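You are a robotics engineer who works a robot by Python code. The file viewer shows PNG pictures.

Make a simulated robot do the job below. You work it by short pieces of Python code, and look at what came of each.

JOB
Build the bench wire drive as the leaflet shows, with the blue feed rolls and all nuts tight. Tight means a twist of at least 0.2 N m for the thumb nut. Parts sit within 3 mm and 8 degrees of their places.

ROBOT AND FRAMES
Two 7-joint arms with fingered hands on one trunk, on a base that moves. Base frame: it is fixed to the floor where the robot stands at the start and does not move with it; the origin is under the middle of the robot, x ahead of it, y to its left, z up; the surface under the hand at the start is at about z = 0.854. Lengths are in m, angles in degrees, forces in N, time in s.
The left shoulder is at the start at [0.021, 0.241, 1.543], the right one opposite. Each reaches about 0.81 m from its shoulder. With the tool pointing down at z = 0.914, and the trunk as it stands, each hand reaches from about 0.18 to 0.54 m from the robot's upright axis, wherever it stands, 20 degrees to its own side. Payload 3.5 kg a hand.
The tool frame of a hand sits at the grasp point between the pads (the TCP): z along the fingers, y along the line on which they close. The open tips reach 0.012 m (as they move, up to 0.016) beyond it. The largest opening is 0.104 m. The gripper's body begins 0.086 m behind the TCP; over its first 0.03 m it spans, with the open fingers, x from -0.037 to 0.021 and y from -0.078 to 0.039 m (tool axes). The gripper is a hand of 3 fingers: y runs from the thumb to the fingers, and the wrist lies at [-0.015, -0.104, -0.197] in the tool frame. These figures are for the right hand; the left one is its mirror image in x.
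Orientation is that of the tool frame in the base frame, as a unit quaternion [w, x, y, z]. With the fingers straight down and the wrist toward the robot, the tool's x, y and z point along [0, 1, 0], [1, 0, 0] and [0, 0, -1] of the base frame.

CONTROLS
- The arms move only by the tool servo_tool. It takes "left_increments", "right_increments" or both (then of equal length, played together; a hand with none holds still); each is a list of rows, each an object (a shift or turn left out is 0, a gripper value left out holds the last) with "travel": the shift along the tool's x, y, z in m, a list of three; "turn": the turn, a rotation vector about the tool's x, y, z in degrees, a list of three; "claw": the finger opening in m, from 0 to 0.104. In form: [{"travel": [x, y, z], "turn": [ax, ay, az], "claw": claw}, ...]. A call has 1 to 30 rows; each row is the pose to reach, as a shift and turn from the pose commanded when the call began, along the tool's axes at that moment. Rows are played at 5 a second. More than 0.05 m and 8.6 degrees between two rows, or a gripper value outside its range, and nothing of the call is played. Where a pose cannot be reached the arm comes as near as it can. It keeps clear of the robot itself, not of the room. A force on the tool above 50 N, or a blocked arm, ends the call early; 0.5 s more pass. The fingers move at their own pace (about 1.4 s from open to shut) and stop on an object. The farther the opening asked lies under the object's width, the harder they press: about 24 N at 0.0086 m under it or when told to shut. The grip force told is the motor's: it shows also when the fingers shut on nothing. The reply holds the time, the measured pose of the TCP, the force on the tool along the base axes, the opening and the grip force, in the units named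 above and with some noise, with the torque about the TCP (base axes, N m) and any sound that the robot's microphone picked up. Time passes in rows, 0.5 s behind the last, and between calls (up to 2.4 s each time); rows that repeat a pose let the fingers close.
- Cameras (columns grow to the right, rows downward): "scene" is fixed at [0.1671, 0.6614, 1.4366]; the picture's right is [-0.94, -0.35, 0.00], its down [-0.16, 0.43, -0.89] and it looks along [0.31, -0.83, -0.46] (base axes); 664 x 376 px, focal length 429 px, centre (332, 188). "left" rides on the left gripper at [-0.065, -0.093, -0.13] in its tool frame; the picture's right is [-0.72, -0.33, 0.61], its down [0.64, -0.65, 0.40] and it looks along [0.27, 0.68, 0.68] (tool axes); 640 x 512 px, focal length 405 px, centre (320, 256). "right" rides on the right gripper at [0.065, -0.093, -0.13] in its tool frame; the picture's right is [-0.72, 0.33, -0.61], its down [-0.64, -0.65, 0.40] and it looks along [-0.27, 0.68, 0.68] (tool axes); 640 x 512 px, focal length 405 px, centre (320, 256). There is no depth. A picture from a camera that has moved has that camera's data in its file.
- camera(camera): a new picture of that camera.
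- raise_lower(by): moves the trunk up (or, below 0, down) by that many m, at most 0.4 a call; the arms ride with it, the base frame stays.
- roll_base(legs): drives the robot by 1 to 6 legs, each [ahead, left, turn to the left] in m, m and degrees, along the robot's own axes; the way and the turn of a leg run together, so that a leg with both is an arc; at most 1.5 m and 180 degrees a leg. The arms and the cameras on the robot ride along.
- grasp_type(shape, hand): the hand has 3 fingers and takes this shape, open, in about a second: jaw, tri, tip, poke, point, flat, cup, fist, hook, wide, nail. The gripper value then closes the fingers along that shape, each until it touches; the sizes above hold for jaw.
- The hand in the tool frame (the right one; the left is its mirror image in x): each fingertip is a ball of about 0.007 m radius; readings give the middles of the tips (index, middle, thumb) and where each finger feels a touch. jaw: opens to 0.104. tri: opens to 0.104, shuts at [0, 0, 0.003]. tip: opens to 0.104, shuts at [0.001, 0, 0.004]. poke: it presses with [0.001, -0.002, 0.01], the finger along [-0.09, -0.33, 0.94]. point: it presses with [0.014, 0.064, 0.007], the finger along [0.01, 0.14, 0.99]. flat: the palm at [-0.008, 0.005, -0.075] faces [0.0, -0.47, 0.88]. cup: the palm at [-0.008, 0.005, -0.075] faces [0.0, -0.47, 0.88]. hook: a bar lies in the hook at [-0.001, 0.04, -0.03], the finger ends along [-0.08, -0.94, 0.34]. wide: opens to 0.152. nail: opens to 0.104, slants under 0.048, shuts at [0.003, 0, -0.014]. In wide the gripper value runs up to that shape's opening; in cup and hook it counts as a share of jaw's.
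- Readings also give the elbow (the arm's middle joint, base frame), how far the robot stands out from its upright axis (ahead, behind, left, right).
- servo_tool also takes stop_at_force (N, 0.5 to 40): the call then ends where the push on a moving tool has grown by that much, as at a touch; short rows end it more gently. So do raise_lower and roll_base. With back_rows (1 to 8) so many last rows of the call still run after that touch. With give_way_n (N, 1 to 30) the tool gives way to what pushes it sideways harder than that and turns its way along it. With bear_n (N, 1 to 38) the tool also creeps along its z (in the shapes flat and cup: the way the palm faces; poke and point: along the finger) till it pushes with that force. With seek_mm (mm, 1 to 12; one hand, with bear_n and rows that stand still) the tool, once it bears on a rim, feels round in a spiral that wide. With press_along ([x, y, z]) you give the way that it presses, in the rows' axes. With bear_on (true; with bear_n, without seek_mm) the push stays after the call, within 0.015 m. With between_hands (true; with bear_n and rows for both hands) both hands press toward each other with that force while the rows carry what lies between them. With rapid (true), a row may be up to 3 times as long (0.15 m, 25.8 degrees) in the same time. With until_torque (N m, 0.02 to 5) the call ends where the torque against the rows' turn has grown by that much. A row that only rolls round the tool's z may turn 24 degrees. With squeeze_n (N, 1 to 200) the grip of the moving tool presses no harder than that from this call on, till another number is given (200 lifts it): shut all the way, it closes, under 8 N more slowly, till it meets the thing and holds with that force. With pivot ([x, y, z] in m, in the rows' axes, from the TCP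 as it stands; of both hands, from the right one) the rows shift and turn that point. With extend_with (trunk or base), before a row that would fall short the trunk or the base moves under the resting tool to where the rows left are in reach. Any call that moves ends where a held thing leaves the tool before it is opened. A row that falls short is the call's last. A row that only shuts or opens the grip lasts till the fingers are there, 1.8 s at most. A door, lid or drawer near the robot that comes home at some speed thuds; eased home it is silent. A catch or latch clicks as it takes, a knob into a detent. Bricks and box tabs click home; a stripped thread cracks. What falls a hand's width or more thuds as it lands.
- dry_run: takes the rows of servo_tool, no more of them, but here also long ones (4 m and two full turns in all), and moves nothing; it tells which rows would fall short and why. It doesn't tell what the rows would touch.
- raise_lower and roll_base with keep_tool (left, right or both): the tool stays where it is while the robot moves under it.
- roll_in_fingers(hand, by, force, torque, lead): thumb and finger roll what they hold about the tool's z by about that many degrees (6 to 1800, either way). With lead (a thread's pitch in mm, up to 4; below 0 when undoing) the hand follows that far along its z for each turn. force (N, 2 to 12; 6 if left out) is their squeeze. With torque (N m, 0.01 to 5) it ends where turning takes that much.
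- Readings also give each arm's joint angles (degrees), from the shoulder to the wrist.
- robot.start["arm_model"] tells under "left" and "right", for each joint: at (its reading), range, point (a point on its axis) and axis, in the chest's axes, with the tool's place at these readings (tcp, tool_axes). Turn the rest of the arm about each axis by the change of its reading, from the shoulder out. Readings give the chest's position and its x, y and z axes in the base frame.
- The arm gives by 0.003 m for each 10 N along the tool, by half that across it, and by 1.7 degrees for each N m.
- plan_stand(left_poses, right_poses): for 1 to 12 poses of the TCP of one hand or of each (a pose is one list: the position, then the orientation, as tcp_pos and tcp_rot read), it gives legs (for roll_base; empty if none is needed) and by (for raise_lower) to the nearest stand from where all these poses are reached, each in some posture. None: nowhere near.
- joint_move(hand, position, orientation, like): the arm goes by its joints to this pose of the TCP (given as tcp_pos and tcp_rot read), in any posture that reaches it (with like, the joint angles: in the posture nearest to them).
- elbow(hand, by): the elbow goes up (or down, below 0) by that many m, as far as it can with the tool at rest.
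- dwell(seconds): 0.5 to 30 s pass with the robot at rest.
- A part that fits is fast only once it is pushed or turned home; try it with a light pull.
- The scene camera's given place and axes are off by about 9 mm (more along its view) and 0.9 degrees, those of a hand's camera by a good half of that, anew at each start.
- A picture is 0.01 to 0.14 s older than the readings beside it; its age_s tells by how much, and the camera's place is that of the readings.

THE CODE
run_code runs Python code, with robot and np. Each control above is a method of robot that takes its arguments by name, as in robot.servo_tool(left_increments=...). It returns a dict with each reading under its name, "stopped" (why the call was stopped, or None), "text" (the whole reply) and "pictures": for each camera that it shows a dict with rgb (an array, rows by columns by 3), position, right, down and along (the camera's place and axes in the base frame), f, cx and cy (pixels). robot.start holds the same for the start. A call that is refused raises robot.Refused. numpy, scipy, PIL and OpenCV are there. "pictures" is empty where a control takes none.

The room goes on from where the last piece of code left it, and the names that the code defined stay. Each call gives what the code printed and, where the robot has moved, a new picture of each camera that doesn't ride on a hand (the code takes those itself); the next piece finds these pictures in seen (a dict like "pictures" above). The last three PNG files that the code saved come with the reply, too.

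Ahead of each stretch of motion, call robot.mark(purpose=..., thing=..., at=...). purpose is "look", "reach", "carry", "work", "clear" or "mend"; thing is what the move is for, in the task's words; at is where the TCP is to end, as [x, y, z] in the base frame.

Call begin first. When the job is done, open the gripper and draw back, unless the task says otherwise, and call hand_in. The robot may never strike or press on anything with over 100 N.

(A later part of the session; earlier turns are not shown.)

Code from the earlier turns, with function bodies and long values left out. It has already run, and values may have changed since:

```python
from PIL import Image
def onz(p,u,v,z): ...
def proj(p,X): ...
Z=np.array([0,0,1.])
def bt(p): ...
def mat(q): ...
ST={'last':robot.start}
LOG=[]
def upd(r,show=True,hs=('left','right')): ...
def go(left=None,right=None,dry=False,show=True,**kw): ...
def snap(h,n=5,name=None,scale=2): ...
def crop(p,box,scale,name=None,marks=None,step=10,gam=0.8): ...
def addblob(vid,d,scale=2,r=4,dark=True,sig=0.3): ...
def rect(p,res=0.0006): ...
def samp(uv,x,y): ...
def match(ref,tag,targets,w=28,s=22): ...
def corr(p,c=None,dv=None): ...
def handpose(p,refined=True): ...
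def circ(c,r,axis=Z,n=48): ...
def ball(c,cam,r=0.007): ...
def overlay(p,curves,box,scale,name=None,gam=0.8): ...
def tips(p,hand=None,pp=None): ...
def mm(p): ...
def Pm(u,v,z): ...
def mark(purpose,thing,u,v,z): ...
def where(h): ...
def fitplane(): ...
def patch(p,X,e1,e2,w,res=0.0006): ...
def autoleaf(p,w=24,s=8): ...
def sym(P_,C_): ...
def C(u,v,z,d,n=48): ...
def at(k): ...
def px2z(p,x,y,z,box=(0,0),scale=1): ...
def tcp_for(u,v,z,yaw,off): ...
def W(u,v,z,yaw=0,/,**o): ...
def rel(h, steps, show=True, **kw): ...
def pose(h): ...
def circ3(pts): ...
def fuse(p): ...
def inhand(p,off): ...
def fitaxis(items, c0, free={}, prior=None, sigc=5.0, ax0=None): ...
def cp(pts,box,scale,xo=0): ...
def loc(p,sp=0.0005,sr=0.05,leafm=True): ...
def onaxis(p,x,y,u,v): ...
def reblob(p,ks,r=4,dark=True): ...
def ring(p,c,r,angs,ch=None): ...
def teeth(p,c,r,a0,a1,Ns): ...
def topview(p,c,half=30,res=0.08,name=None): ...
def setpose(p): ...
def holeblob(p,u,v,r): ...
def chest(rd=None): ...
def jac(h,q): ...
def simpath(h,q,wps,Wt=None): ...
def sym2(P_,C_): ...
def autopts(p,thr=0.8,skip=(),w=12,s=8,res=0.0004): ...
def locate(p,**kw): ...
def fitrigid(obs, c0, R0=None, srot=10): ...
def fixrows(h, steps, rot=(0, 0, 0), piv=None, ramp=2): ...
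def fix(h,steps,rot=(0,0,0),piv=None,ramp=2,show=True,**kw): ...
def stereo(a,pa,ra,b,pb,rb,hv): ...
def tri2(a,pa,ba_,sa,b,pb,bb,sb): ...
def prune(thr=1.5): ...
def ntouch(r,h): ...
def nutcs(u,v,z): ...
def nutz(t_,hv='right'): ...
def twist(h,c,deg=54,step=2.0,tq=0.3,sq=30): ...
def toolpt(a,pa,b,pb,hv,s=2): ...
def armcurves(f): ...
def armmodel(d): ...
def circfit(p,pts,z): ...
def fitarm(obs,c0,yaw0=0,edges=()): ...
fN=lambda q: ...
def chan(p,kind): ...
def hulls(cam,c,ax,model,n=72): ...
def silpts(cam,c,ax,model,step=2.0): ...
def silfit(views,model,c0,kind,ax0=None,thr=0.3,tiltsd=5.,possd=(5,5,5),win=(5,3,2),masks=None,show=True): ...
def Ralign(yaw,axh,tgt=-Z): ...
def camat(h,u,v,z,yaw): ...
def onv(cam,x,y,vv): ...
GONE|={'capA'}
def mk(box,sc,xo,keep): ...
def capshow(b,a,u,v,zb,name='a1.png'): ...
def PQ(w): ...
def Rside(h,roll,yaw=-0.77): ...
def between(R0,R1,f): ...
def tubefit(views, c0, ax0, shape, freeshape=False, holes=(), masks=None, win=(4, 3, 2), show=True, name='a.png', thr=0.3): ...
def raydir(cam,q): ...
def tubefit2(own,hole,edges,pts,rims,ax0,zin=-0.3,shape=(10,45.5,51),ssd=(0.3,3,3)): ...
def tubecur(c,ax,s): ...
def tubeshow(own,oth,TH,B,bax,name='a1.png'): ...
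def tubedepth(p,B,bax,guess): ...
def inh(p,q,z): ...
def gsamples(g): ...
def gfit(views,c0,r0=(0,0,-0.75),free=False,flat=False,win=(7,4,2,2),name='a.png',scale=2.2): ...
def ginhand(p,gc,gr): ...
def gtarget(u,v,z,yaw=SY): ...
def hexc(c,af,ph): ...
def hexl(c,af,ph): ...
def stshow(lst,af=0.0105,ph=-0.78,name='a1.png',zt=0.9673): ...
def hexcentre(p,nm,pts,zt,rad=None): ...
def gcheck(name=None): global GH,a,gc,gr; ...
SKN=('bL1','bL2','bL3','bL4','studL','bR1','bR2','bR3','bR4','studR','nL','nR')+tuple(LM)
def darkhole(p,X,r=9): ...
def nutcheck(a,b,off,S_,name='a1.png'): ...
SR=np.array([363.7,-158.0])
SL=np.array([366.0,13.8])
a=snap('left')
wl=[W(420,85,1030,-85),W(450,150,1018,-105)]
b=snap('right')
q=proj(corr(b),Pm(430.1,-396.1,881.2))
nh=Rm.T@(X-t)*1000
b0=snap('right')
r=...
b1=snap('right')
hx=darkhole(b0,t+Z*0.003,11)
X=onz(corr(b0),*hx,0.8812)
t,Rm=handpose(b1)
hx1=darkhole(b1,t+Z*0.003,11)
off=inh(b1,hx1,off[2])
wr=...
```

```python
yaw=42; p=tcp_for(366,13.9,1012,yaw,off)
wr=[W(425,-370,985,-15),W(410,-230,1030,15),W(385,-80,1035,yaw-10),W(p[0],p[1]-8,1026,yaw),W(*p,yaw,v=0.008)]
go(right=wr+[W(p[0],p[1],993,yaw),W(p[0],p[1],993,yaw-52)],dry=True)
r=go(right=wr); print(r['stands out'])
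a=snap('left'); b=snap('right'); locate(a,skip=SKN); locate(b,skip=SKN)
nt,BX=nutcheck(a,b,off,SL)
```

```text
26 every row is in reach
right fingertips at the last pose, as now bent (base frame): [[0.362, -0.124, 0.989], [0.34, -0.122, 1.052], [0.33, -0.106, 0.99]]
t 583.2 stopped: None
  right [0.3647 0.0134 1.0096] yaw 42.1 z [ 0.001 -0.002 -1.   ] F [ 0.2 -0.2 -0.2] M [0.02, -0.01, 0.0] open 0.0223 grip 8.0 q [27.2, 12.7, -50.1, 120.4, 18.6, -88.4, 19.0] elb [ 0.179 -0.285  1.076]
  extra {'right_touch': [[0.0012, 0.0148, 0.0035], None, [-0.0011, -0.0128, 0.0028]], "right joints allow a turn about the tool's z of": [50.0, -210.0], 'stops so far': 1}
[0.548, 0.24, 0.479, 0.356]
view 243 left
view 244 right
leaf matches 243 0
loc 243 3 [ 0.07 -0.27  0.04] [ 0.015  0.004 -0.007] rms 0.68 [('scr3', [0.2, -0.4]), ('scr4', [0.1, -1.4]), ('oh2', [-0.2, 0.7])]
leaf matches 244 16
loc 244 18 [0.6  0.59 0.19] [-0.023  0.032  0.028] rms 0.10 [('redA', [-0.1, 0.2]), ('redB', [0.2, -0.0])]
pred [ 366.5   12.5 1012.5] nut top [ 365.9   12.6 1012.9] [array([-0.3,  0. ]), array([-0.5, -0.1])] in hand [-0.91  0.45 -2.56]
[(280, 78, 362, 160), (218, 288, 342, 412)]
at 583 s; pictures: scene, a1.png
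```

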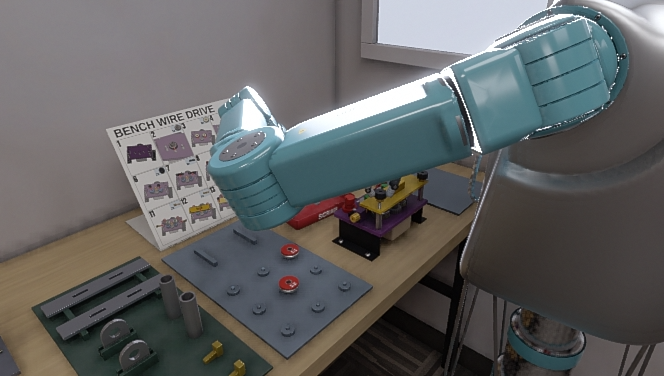

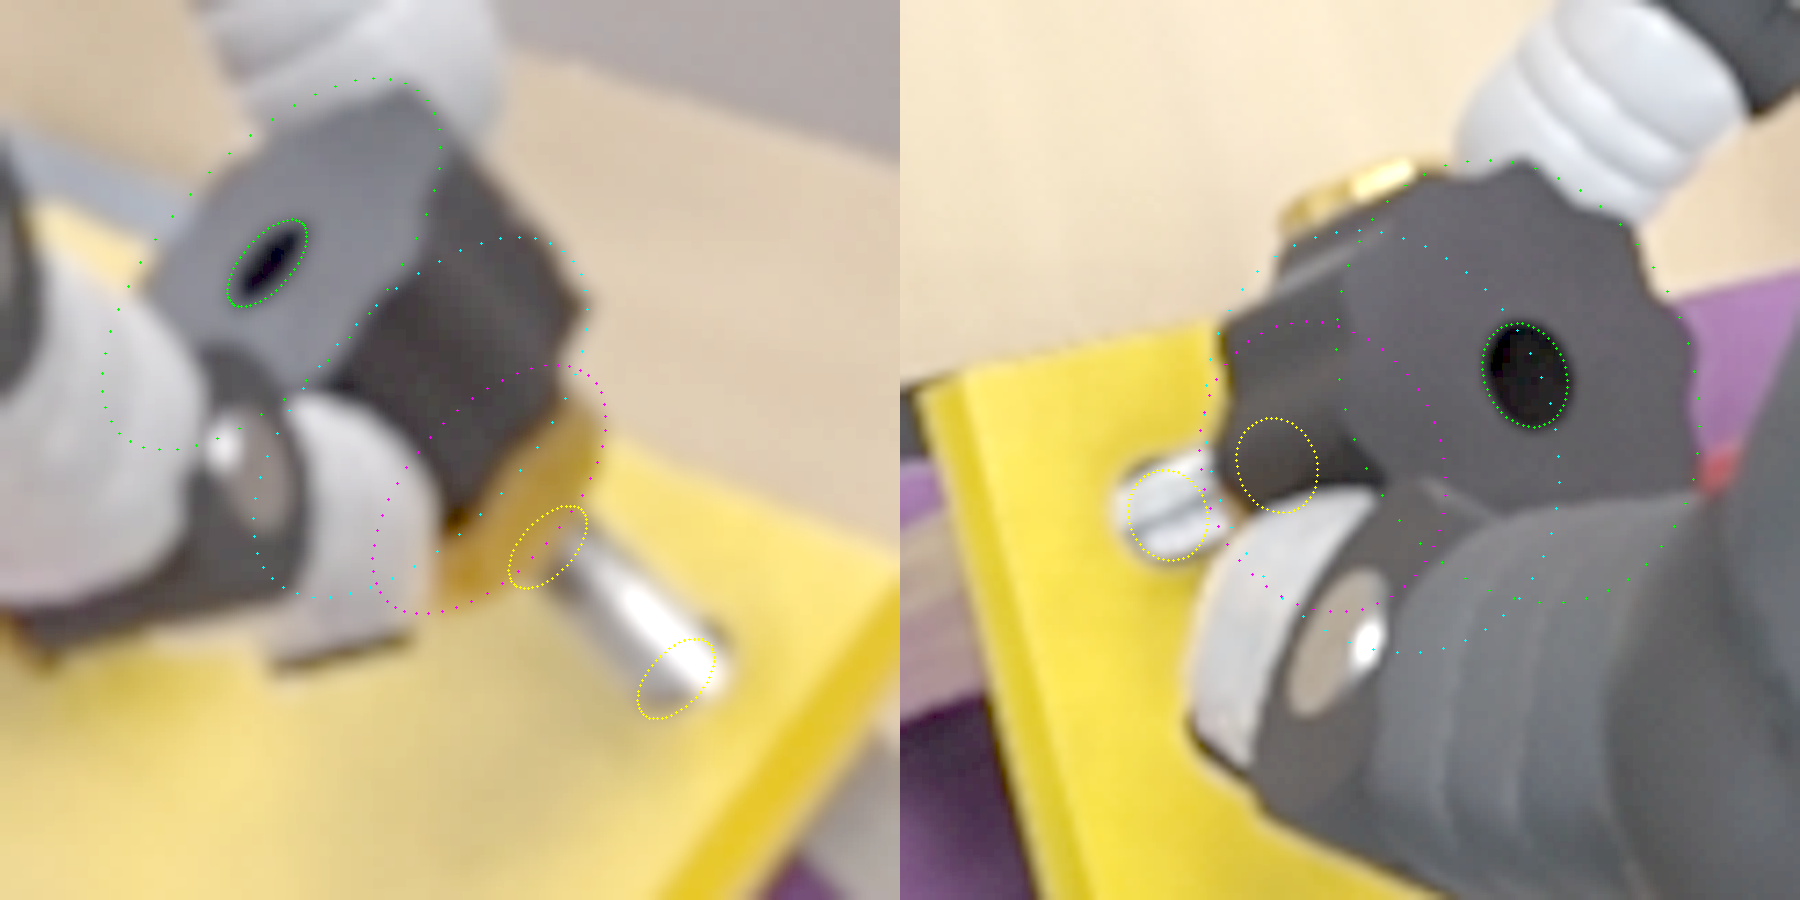

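```python
off=np.array([-0.91,0.45,-2.56])
r=rel('right',[(-0.3,1.1,-k) for k in (1.5,3,4.5,6,7.5,9,11,13,15,17,18.5)],stop_at_force=3)
a=snap('left'); b=snap('right'); locate(a,skip=SKN+('oh2',)); locate(b,skip=SKN)
nt,BX=nutcheck(a,b,off,SL)
```

```text
t 586.1 stopped: stopped in row 11 (right hand): the force on the tool changed by as much as was asked; the commanded pose now lies on the row's line, as far along as the tool got
  right [0.3632 0.0145 0.9954] yaw 42.1 z [ 0.004 -0.001 -1.   ] F [-0.2 -1.   1.1] M [0.01, -0.02, 0.0] open 0.0233 grip 5.2 q [25.7, 13.1, -51.0, 118.9, 17.3, -85.6, 18.8] elb [ 0.171 -0.289  1.069]
  extra {'right_touch': [[0.0005, 0.0142, 0.0044], None, [-0.0024, -0.0114, 0.0022]], "right joints allow a turn about the tool's z of": [50.0, -210.0], 'stops so far': 1, 'stopped in row 11 (right hand)': "the force on the tool changed by as much as was asked; the commanded pose now lies on the row's line, as far along as the tool got"}
view 245 left
view 246 right
leaf matches 245 0
loc 245 2 [ 0.08 -0.39  0.02] [ 0.021  0.005 -0.002] rms 0.57 [('scr3', [0.1, -0.0]), ('scr4', [0.0, -1.1])]
leaf matches 246 11
loc 246 13 [0.24 0.2  0.13] [-0.03   0.005  0.072] rms 0.10 [('redA', [-0.1, 0.1]), ('redB', [0.2, -0.2])]
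pred [365.   14.  997.5] nut top [365.4  14.  998.5] [array([-0.4,  0. ]), array([-0.6, -0.1])] in hand [-1.16  0.73 -3.54]
[(295, 93, 375, 173), (219, 286, 345, 412)]
at 586 s; pictures: scene, a1.png
```

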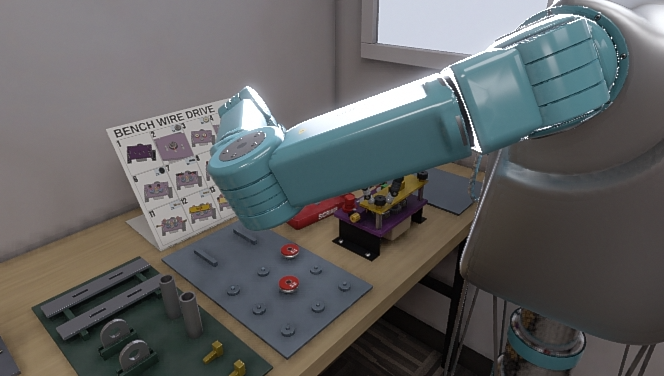

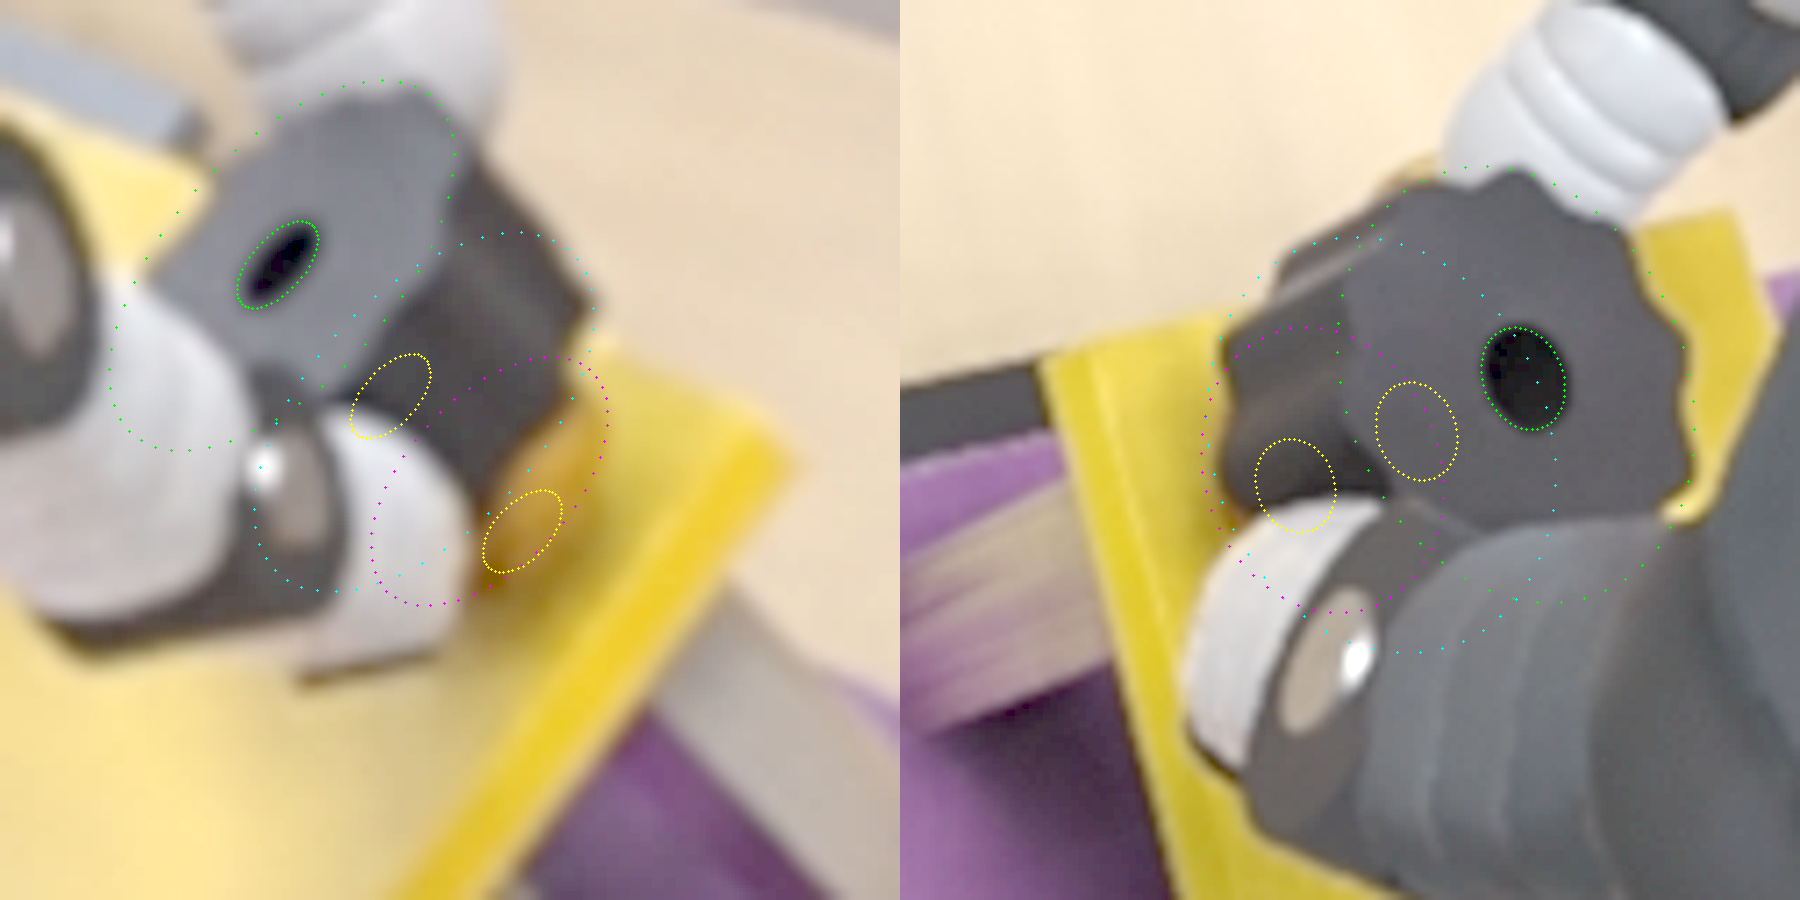

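```python
mark('work','thumb nut',365.8,13.9,992.5)
r=upd(robot.roll_in_fingers(hand='right',by=1440,lead=1.3,torque=0.08,force=8),hs=['right'])
a=snap('left'); b=snap('right'); locate(a,skip=SKN+('oh2',)); locate(b,skip=SKN)
nt,BX=nutcheck(a,b,np.array([-1.1,0.7,-3.3]),SL)
```

```text
t 624.0 stopped: the twist at the wrist rose to the torque asked for
  right [0.3632 0.0151 0.9919] yaw 42.1 z [ 0.004 -0.001 -1.   ] F [0.5 0.4 0. ] M [0.0, -0.01, -0.02] open 0.0323 grip 0.0 q [25.4, 13.3, -51.1, 118.6, 17.1, -85.0, 18.7] elb [ 0.172 -0.287  1.072]
  extra {'stops so far': 1, 'fingers rolled': 798.0, 'strokes': 19}
view 247 left
view 248 right
leaf matches 247 0
loc 247 2 [ 0.07 -0.35  0.02] [ 0.019  0.004 -0.002] rms 0.62 [('scr3', [0.1, 0.0]), ('scr4', [0.1, -1.2])]
leaf matches 248 12
loc 248 14 [0.32 1.31 0.08] [-0.077  0.008  0.099] rms 0.15 [('redA', [-0.0, 0.3]), ('redB', [0.2, -0.2])]
pred [365.3  14.2 994.5] nut top [365.3  14.5 995.5] [array([ 0., -0.]), array([0., 0.])] in hand [-0.94  0.91 -4.32]
[(298, 95, 378, 175), (219, 285, 345, 411)]
at 624 s; pictures: scene, a1.png
```

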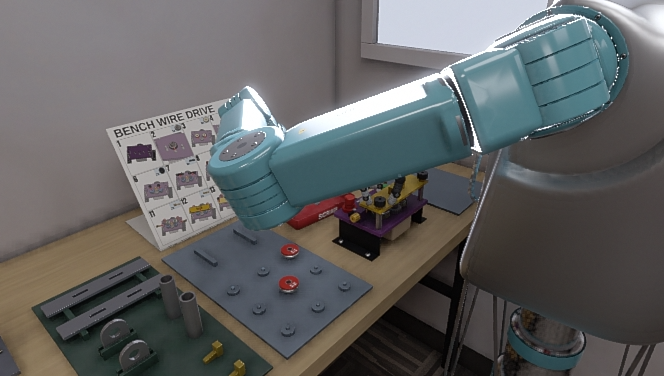

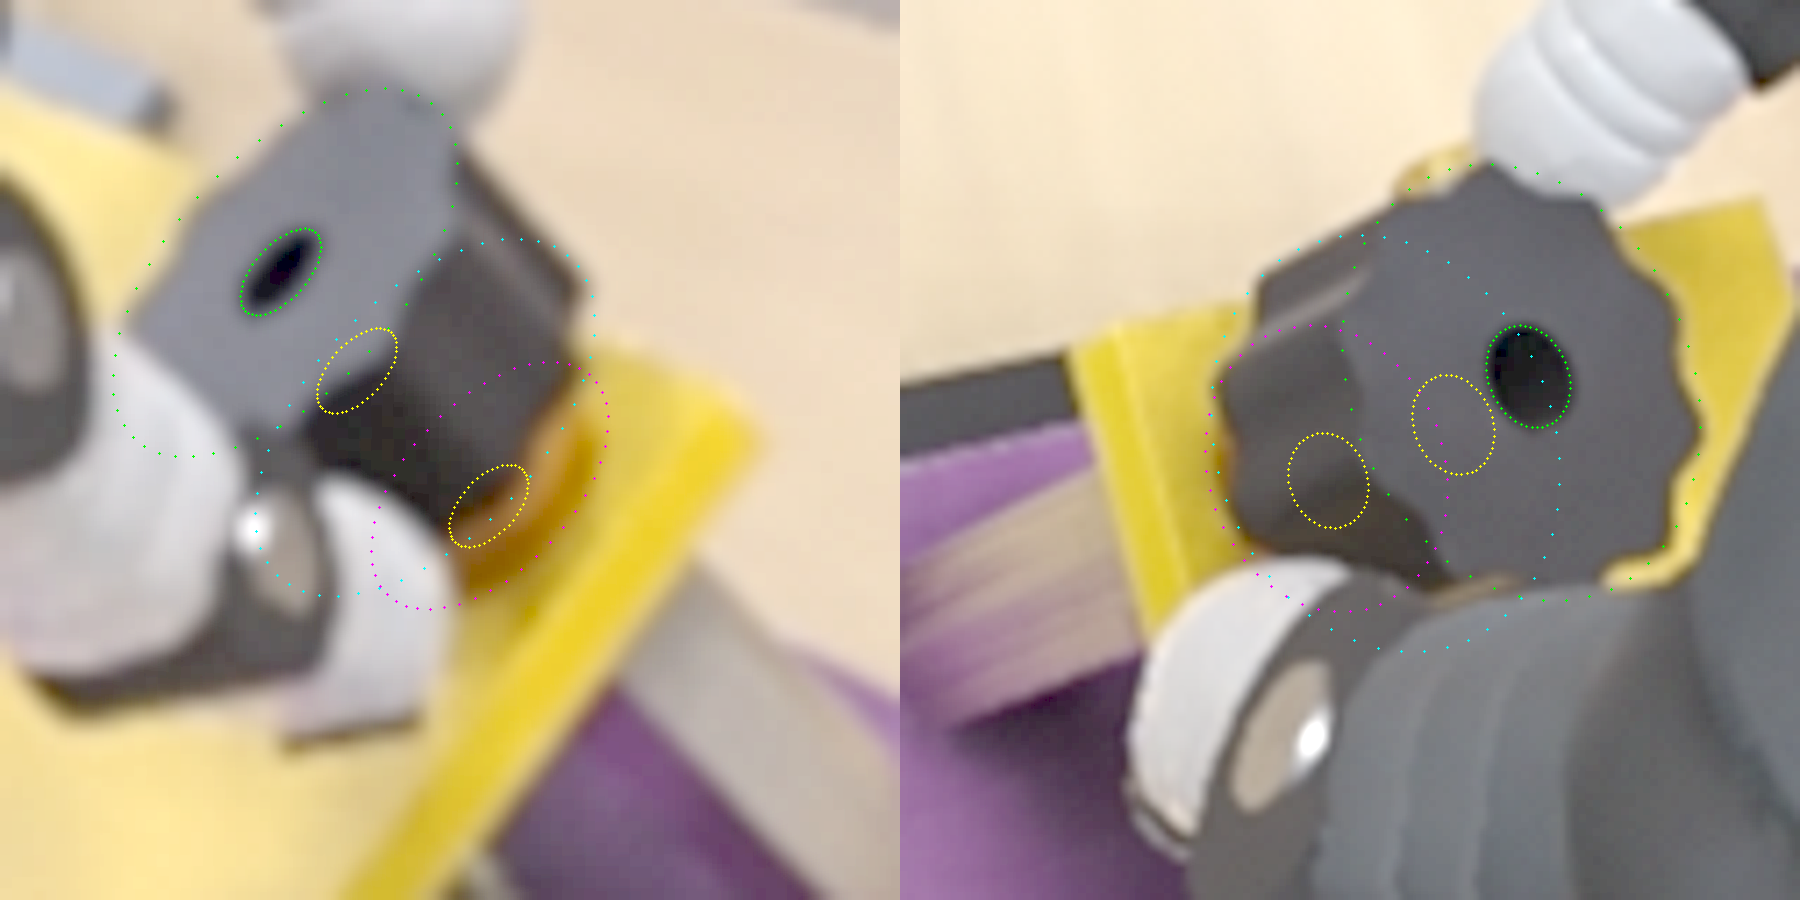

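```python
print(ST['last']['clock'],ST['last']['right_opening'],ST['last'].get('stopped'))
p0,R0=pose('right'); c_=mm(p0+R0@np.array([-0.9,0.7,0])/1000); print(mm(p0),c_)
r=twist('right',c_[:2])
a=snap('left'); b=snap('right'); locate(a,skip=SKN+('oh2',)); locate(b,skip=SKN)
nt,BX=nutcheck(a,b,np.array([0,0.2,-4.0]),SL)
```

```text
624.0 0.0323 the twist at the wrist rose to the torque asked for
[363.9  16.  991.7] [365.   15.8 991.7]
t 630.8 stopped: stopped in row 20 (right hand): the torque grew by the amount asked; the commanded pose is now the measured one
  right [0.3671 0.0231 0.9903] yaw 11.3 z [ 0.005  0.013 -1.   ] F [ 9.9 10.2 -5.2] M [0.0, 0.04, 0.05] open 0.0167 grip 23.7 q [19.9, 2.9, -53.3, 116.7, -9.5, -96.6, 41.4] elb [ 0.144 -0.231  1.058]
  extra {'right_touch': [[0.0012, 0.0054, 0.0018], None, None], "right joints allow a turn about the tool's z of": [20.0, -240.0], 'stops so far': 1, 'stopped in row 20 (right hand)': 'the torque grew by the amount asked; the commanded pose is now the measured one'}
view 249 left
view 250 right
leaf matches 249 0
loc 249 2 [ 0.04 -0.27  0.02] [ 0.016  0.002 -0.001] rms 0.45 [('scr3', [0.1, 0.1]), ('scr4', [-0.1, -0.9])]
leaf matches 250 46
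loc 250 50 [-0.   -0.29  0.65] [ 0.03  -0.045  0.087] rms 0.09 [('redA', [0.2, 0.2]), ('redB', [0.3, -0.3]), ('scr3', [0.1, -0.0]), ('scr4', [-0.2, -0.1])]
pred [368.2  23.3 994.3] nut top [376.3  10.2 986.6] [array([-0.3, -0. ]), array([-0.4,  0.1])] in hand [-14.59   5.44   3.58]
[(294, 112, 372, 190), (240, 303, 358, 421)]
at 631 s; pictures: scene, a1.png
```

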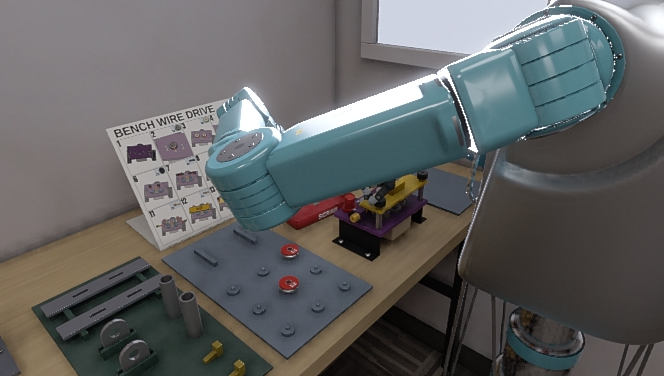

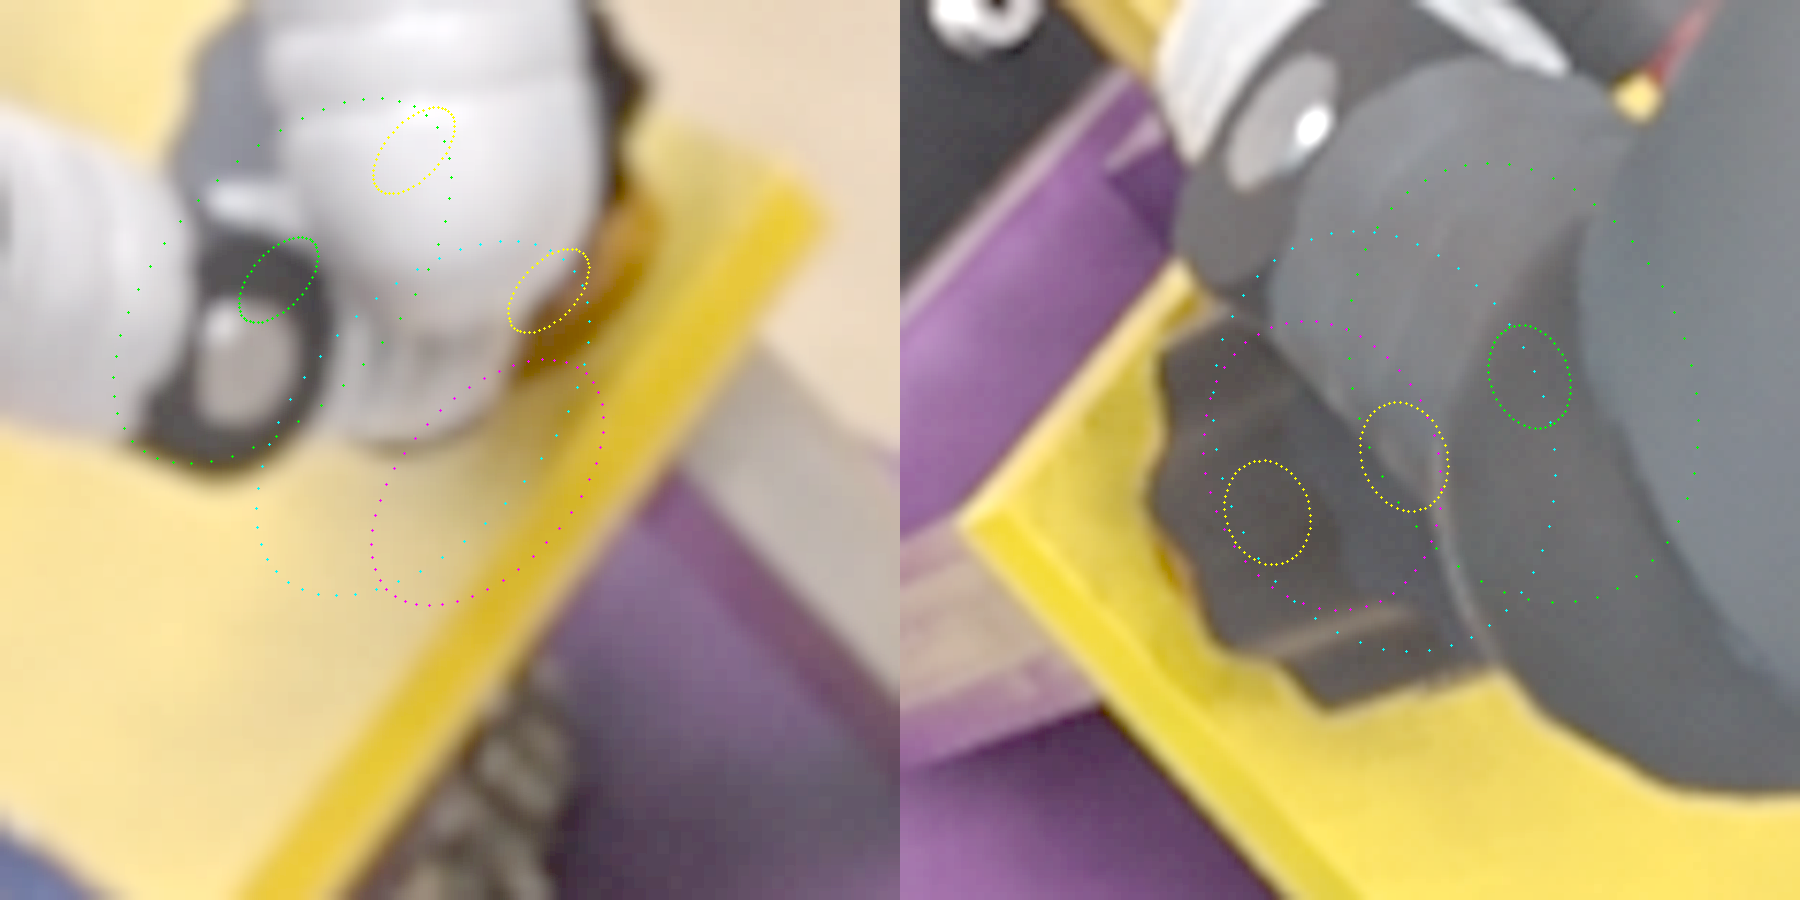

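```python
r=ST['last']; t,Rm=handpose(b); print(mm(t),r['right_fingertips'])
for f in r['right_fingertips']: print(mm(t+Rm@np.array(f)))
print('nut in hand',(Rm.T@(Pm(365.6,14,995.3)-t)*1000).round(1))
Image.fromarray(np.hstack([crop(b,(200,250,400,450),4.5,gam=0.55),crop(a,(250,50,400,200),6,gam=0.55)])).save('a1.png')
```

```text
[368.   23.4 990.3] [[0.0021, 0.0086, 0.0021], [-0.0098, -0.0017, -0.0591], [0.0104, 0.0047, -0.0053]]
[376.1  27.1 988.3]
[ 368.    12.5 1049.3]
[370.6  34.4 995.8]
nut in hand [-8.6 -4.2 -5.1]
at 631 s; pictures: a1.png
```

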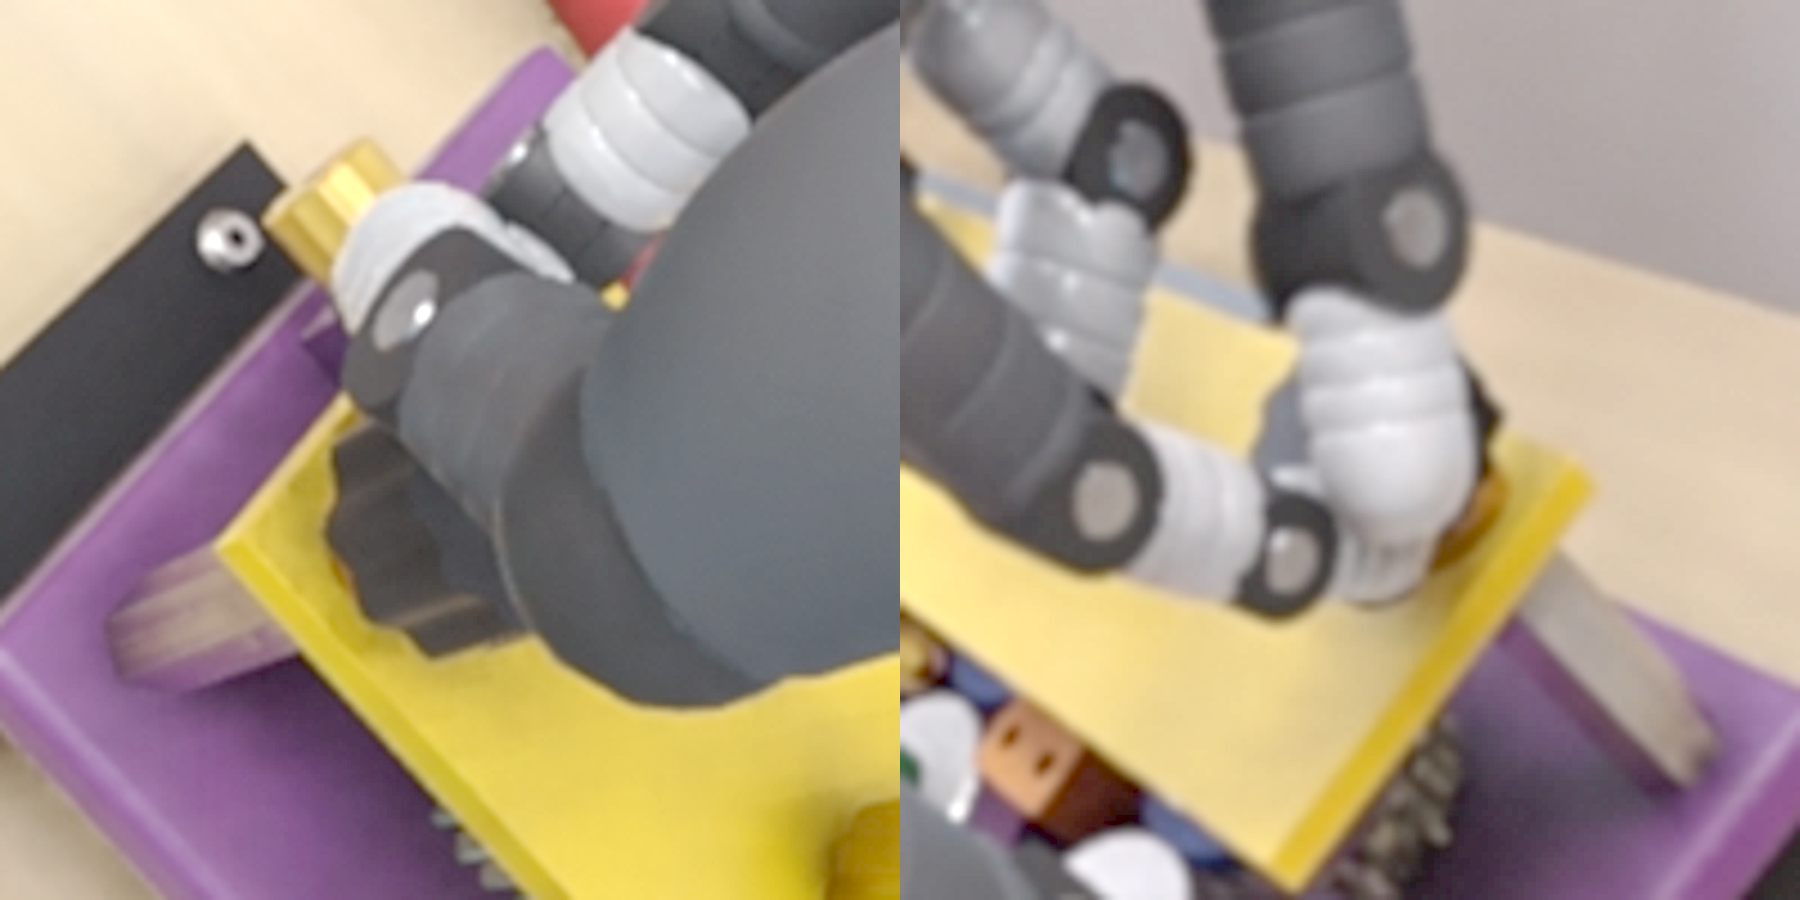

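```python
mark('mend','thumb nut',365.7,14,992.3)
r=rel('right',[(3,5,0),(5,9,2),(5,9,14),(2,3,30,None,6)])
r=upd(robot.grasp_type(shape='tri',hand='right'),hs=['right'])
wr=[W(365.7,13.9,1016,62,claw=0.040,n=7)]
go(right=wr+[W(365.7,13.9,992,62),W(365.7,13.9,992,10)],dry=True)
r=go(right=wr)
a=snap('left'); b=snap('right'); locate(a,skip=SKN+('oh2',)); locate(b,skip=SKN)
t,Rm=handpose(b); hx=darkhole(b,Pm(365.7,14,995.2),10); X=onz(corr(b),*hx,0.9952); nh=Rm.T@(X-t)*1000; print(mm(X),mm(t),nh.round(2),r['right_fingertips'])
q=proj(corr(b),X); qa=proj(corr(a),X)
Image.fromarray(np.hstack([overlay(b,nutcs(*mm(X)),(int(q[0])-75,int(q[1])-90,int(q[0])+75,int(q[1])+60),6,gam=0.5),overlay(a,nutcs(*mm(X)),(int(qa[0])-50,int(qa[1])-45,int(qa[0])+50,int(qa[1])+55),9,gam=0.5)])).save('a1.png')
```

```text
t 632.2 stopped: stopped in row 4 (right hand): the held thing left the tool; the commanded pose is now the measured one
  right [0.3684 0.0258 1.0055] yaw 12.6 z [ 0.002  0.008 -1.   ] F [-1.1 -0.7  2.6] M [-0.02, 0.04, 0.02] open 0.0001 grip 22.0 q [21.5, 1.3, -52.6, 117.0, -8.2, -98.9, 39.5] elb [ 0.153 -0.227  1.06 ]
  extra {"right joints allow a turn about the tool's z of": [20.0, -240.0], 'stops so far': 1, 'stopped in row 4 (right hand)': 'the held thing left the tool; the commanded pose is now the measured one'}
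t 633.1 stopped: None
  right [0.3687 0.028  0.9968] yaw 11.1 z [-0.001  0.01  -1.   ] F [0.7 0.1 0.3] M [-0.01, -0.01, 0.03] open 0.0964 grip 0.1 q [20.9, 0.8, -53.1, 115.4, -9.7, -98.0, 40.9] elb [ 0.147 -0.217  1.057]
  extra {'stops so far': 1}
16 every row is in reach
right fingertips at the last pose, as now bent (base frame): [[0.405, -0.118, 0.99], [0.402, -0.135, 0.989], [0.291, -0.106, 0.991]]
t 635.2 stopped: None
  right [0.3674 0.013  1.0175] yaw 61.9 z [ 0.004  0.004 -1.   ] F [-0.3 -0.5  0.2] M [-0.01, -0.01, -0.02] open 0.0386 grip 0.1 q [33.9, 17.6, -50.5, 116.7, 38.1, -81.6, 2.9] elb [ 0.207 -0.31   1.098]
  extra {"right joints allow a turn about the tool's z of": [70.0, -190.0], 'stops so far': 1}
view 251 left
view 252 right
leaf matches 251 0
loc 251 3 [-0.12 -0.51  0.01] [ 0.025 -0.008 -0.008] rms 0.65 [('scr3', [0.2, -0.4]), ('scr4', [-0.0, -1.4]), ('oh1', [-0.5, 0.2])]
leaf matches 252 3
loc 252 5 [-0.06 -0.34 -0.08] [ 0.039 -0.017 -0.006] rms 0.74 [('redB', [-0.1, -0.2]), ('scr4', [1.4, 1.9])]
[366.1  13.9 995.2] [ 366.6   13.7 1017.3] [ 0.61 -0.18 22.09] [[0.01, 0.0277, 0.0042], [-0.0092, 0.0274, 0.0037], [-0.0003, -0.0277, 0.0031]]
at 635 s; pictures: scene, a1.png
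```

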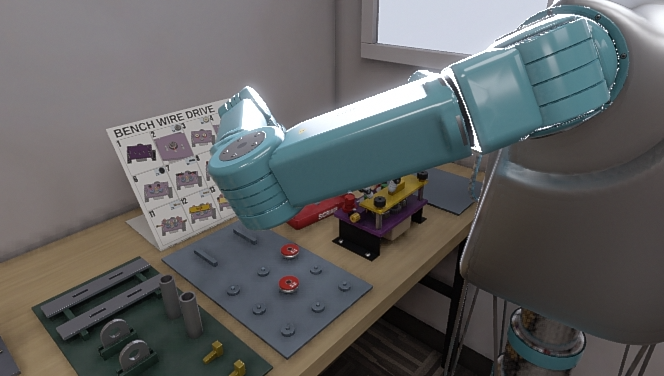

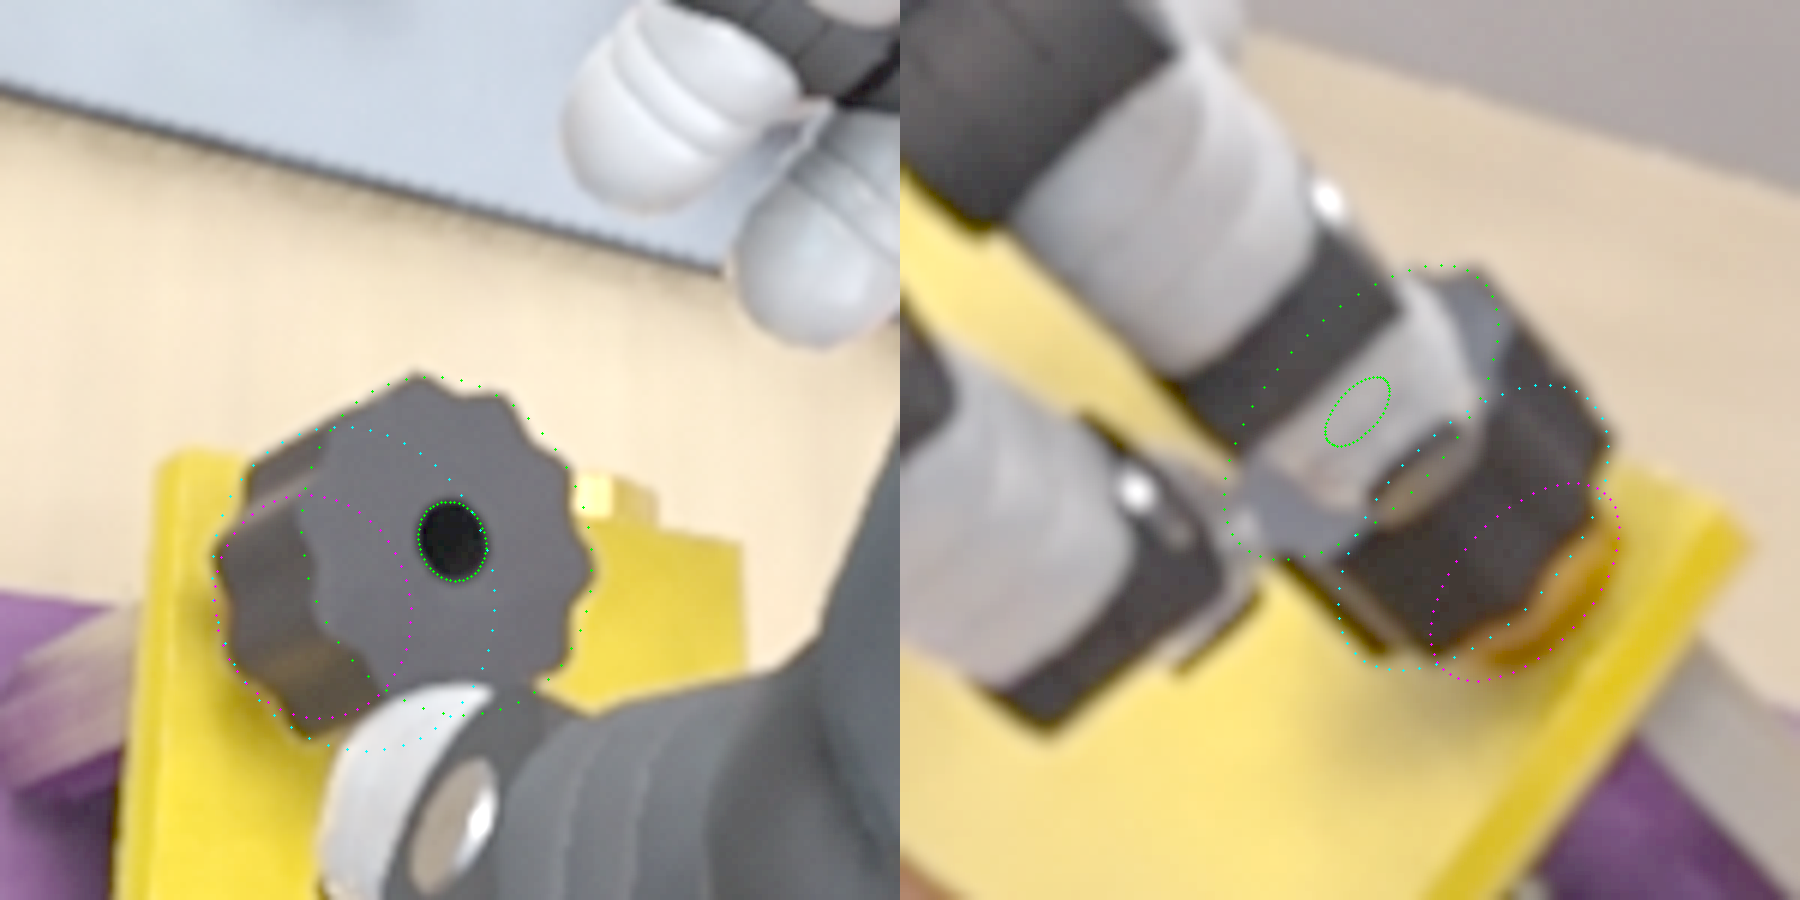

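```python
d=bt(Rm@np.array([0.4,-0.1,0]))
r=rel('right',[(d[0],d[1],-9),(d[0],d[1],-18),(d[0],d[1],-25)],stop_at_force=4)
b=snap('right'); locate(b,skip=SKN+('scr4',))
t,Rm=handpose(b); hx=darkhole(b,Pm(365.7,14,995.2),11); X=onz(corr(b),*hx,0.9952); nh=Rm.T@(X-t)*1000; print(mm(X),mm(t),nh.round(2))
q=proj(corr(b),X)
Image.fromarray(overlay(b,nutcs(*mm(X)),(int(q[0])-80,int(q[1])-80,int(q[0])+70,int(q[1])+70),6,gam=0.5)).save('a1.png')
```

```text
t 636.6 stopped: None
  right [0.3659 0.0135 0.9913] yaw 61.8 z [ 0.005  0.008 -1.   ] F [ 0.2 -0.5  0.3] M [0.0, 0.01, -0.03] open 0.0386 grip 0.1 q [31.5, 18.3, -51.7, 114.5, 36.4, -77.4, 1.3] elb [ 0.195 -0.314  1.093]
  extra {"right joints allow a turn about the tool's z of": [80.0, -190.0], 'stops so far': 1}
view 253 right
leaf matches 253 1
loc 253 2 [-0.01  0.43  0.28] [-0.051 -0.024  0.02 ] rms 0.11 [('redB', [0.1, 0.0])]
[366.   14.2 995.2] [365.9  13.3 991.2] [ 0.32  0.89 -4.01]
at 637 s; pictures: scene, a1.png
```

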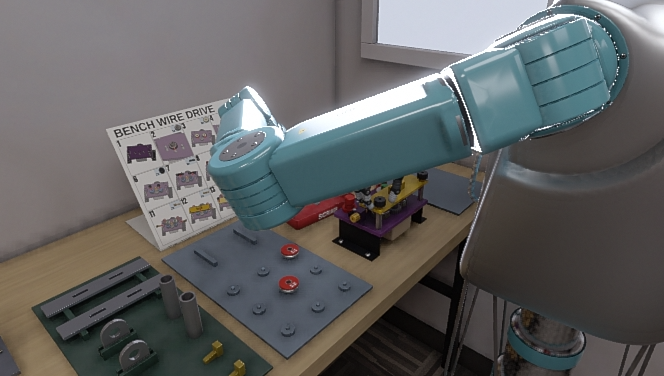

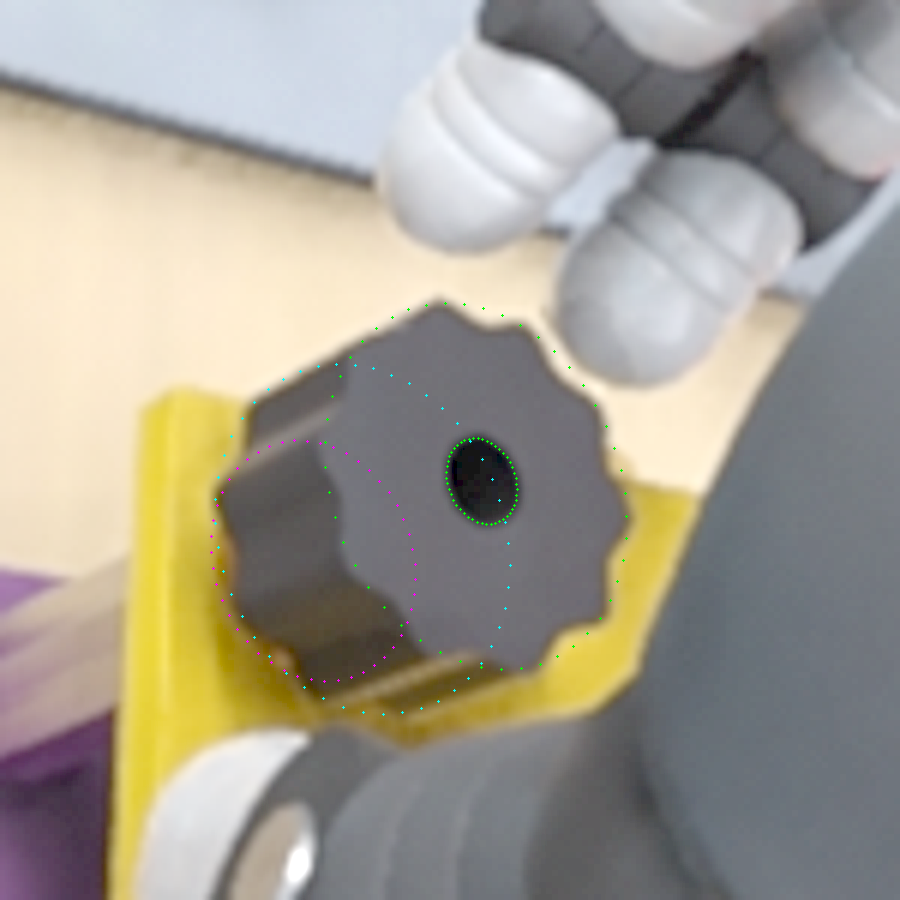

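```python
d=bt(Rm@np.array([0.2,0.5,0]))
r=rel('right',[(d[0],d[1],0.6,0.0),(d[0],d[1],0.6,0.0),(d[0],d[1],0.6,0.0)],squeeze_n=30); print(r['right_fingertips'])
b0=snap('right'); Image.fromarray(crop(b0,(225,265,375,415),6,gam=0.5)).save('a1.png')
```

```text
t 638.3 stopped: None
  right [0.3663 0.0151 0.9918] yaw 61.7 z [ 0.005  0.008 -1.   ] F [-0.4  0.8  0. ] M [0.0, 0.01, -0.05] open 0.017 grip 23.9 q [31.6, 18.2, -51.7, 114.3, 36.4, -77.5, 1.4] elb [ 0.194 -0.315  1.092]
  extra {'left_mean force': [0.07, -0.24, 0.34], 'right_mean force': [0.48, 0.67, 0.43], 'right_touch': [[0.0077, 0.009, 0.004], [-0.0078, 0.0107, 0.0028], [-0.0017, -0.0148, 0.0029]], "right joints allow a turn about the tool's z of": [80.0, -190.0], 'stops so far': 1}
[[0.0098, 0.0133, 0.0041], [-0.0095, 0.015, 0.0032], [0.0009, -0.0178, 0.0023]]
view 254 right
at 638 s; pictures: scene, a1.png
```

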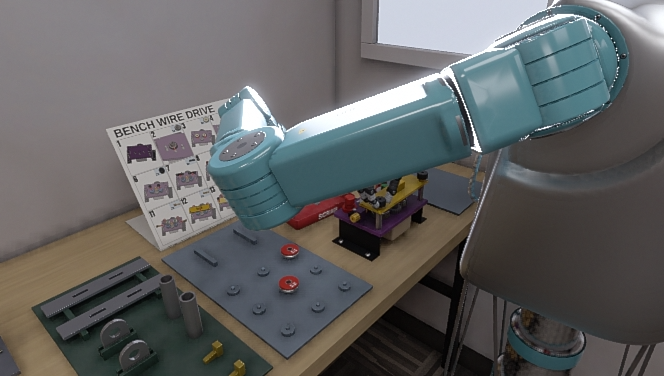

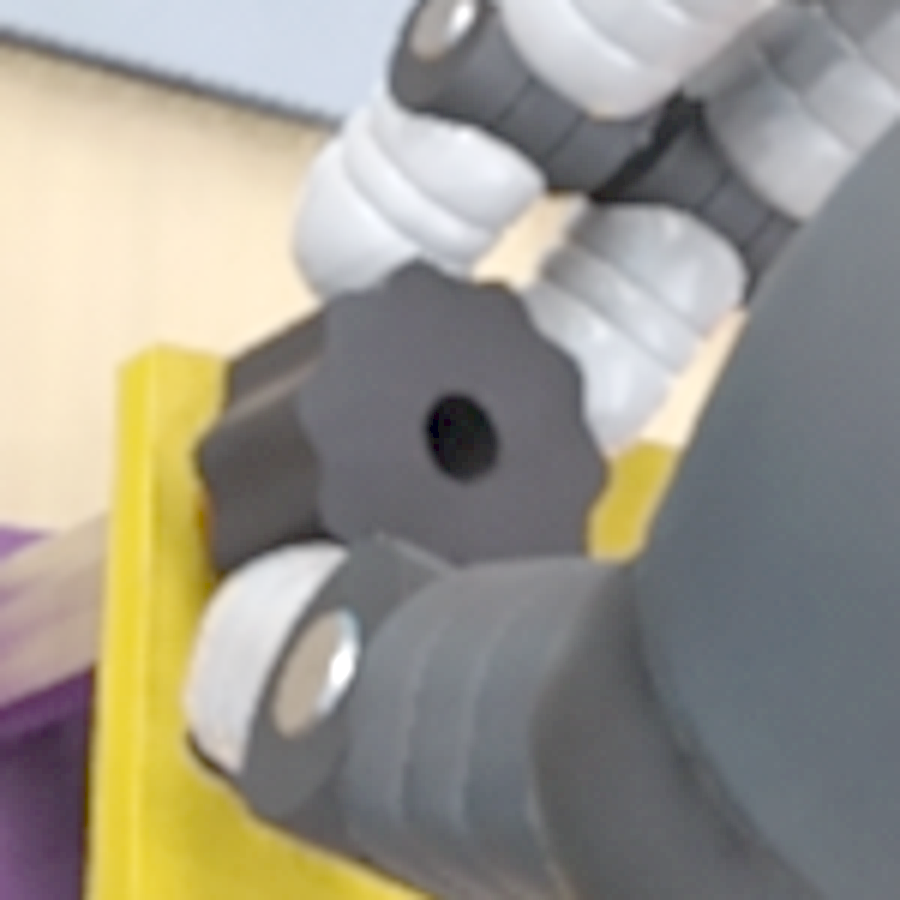

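```python
mark('work','thumb nut',366,14,992)
rows=[{'turn':[0,0,float(x)]} for x in np.arange(2,52.1,2)]
r=upd(robot.servo_tool(right_increments=rows,until_torque=0.32),hs=['right']); print(r['right_fingertips'],r.get('heard'))
b=snap('right'); a=snap('left'); locate(b,skip=SKN+('scr4',))
Image.fromarray(np.hstack([crop(b0,(225,265,375,415),6,gam=0.5),crop(b,(225,265,375,415),6,gam=0.5)])).save('a1.png')
```

```text
t 643.0 stopped: stopped in row 14 (right hand): the torque grew by the amount asked; the commanded pose is now the measured one
  right [0.3659 0.0138 0.9909] yaw 36.9 z [ 0.002  0.006 -1.   ] F [0.7 0.1 0.3] M [-0.01, -0.03, 0.32] open 0.0147 grip 24.3 q [25.2, 12.9, -52.0, 118.9, 13.7, -86.2, 23.9] elb [ 0.17  -0.284  1.07 ]
  extra {'right_touch': [[0.0086, 0.0098, 0.0041], [-0.0075, 0.0109, 0.006], [0.0009, -0.0126, 0.0023]], "right joints allow a turn about the tool's z of": [50.0, -210.0], 'stops so far': 1, 'stopped in row 14 (right hand)': 'the torque grew by the amount asked; the commanded pose is now the measured one'}
[[0.0107, 0.0118, 0.0039], [-0.0104, 0.0142, 0.0031], [0.0003, -0.0168, 0.0015]] None
view 255 right
view 256 left
leaf matches 255 14
loc 255 16 [ 0.21 -0.06  0.  ] [-0.001 -0.006  0.059] rms 0.10 [('redA', [0.0, 0.2]), ('redB', [0.1, -0.3])]
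at 643 s; pictures: scene, a1.png
```

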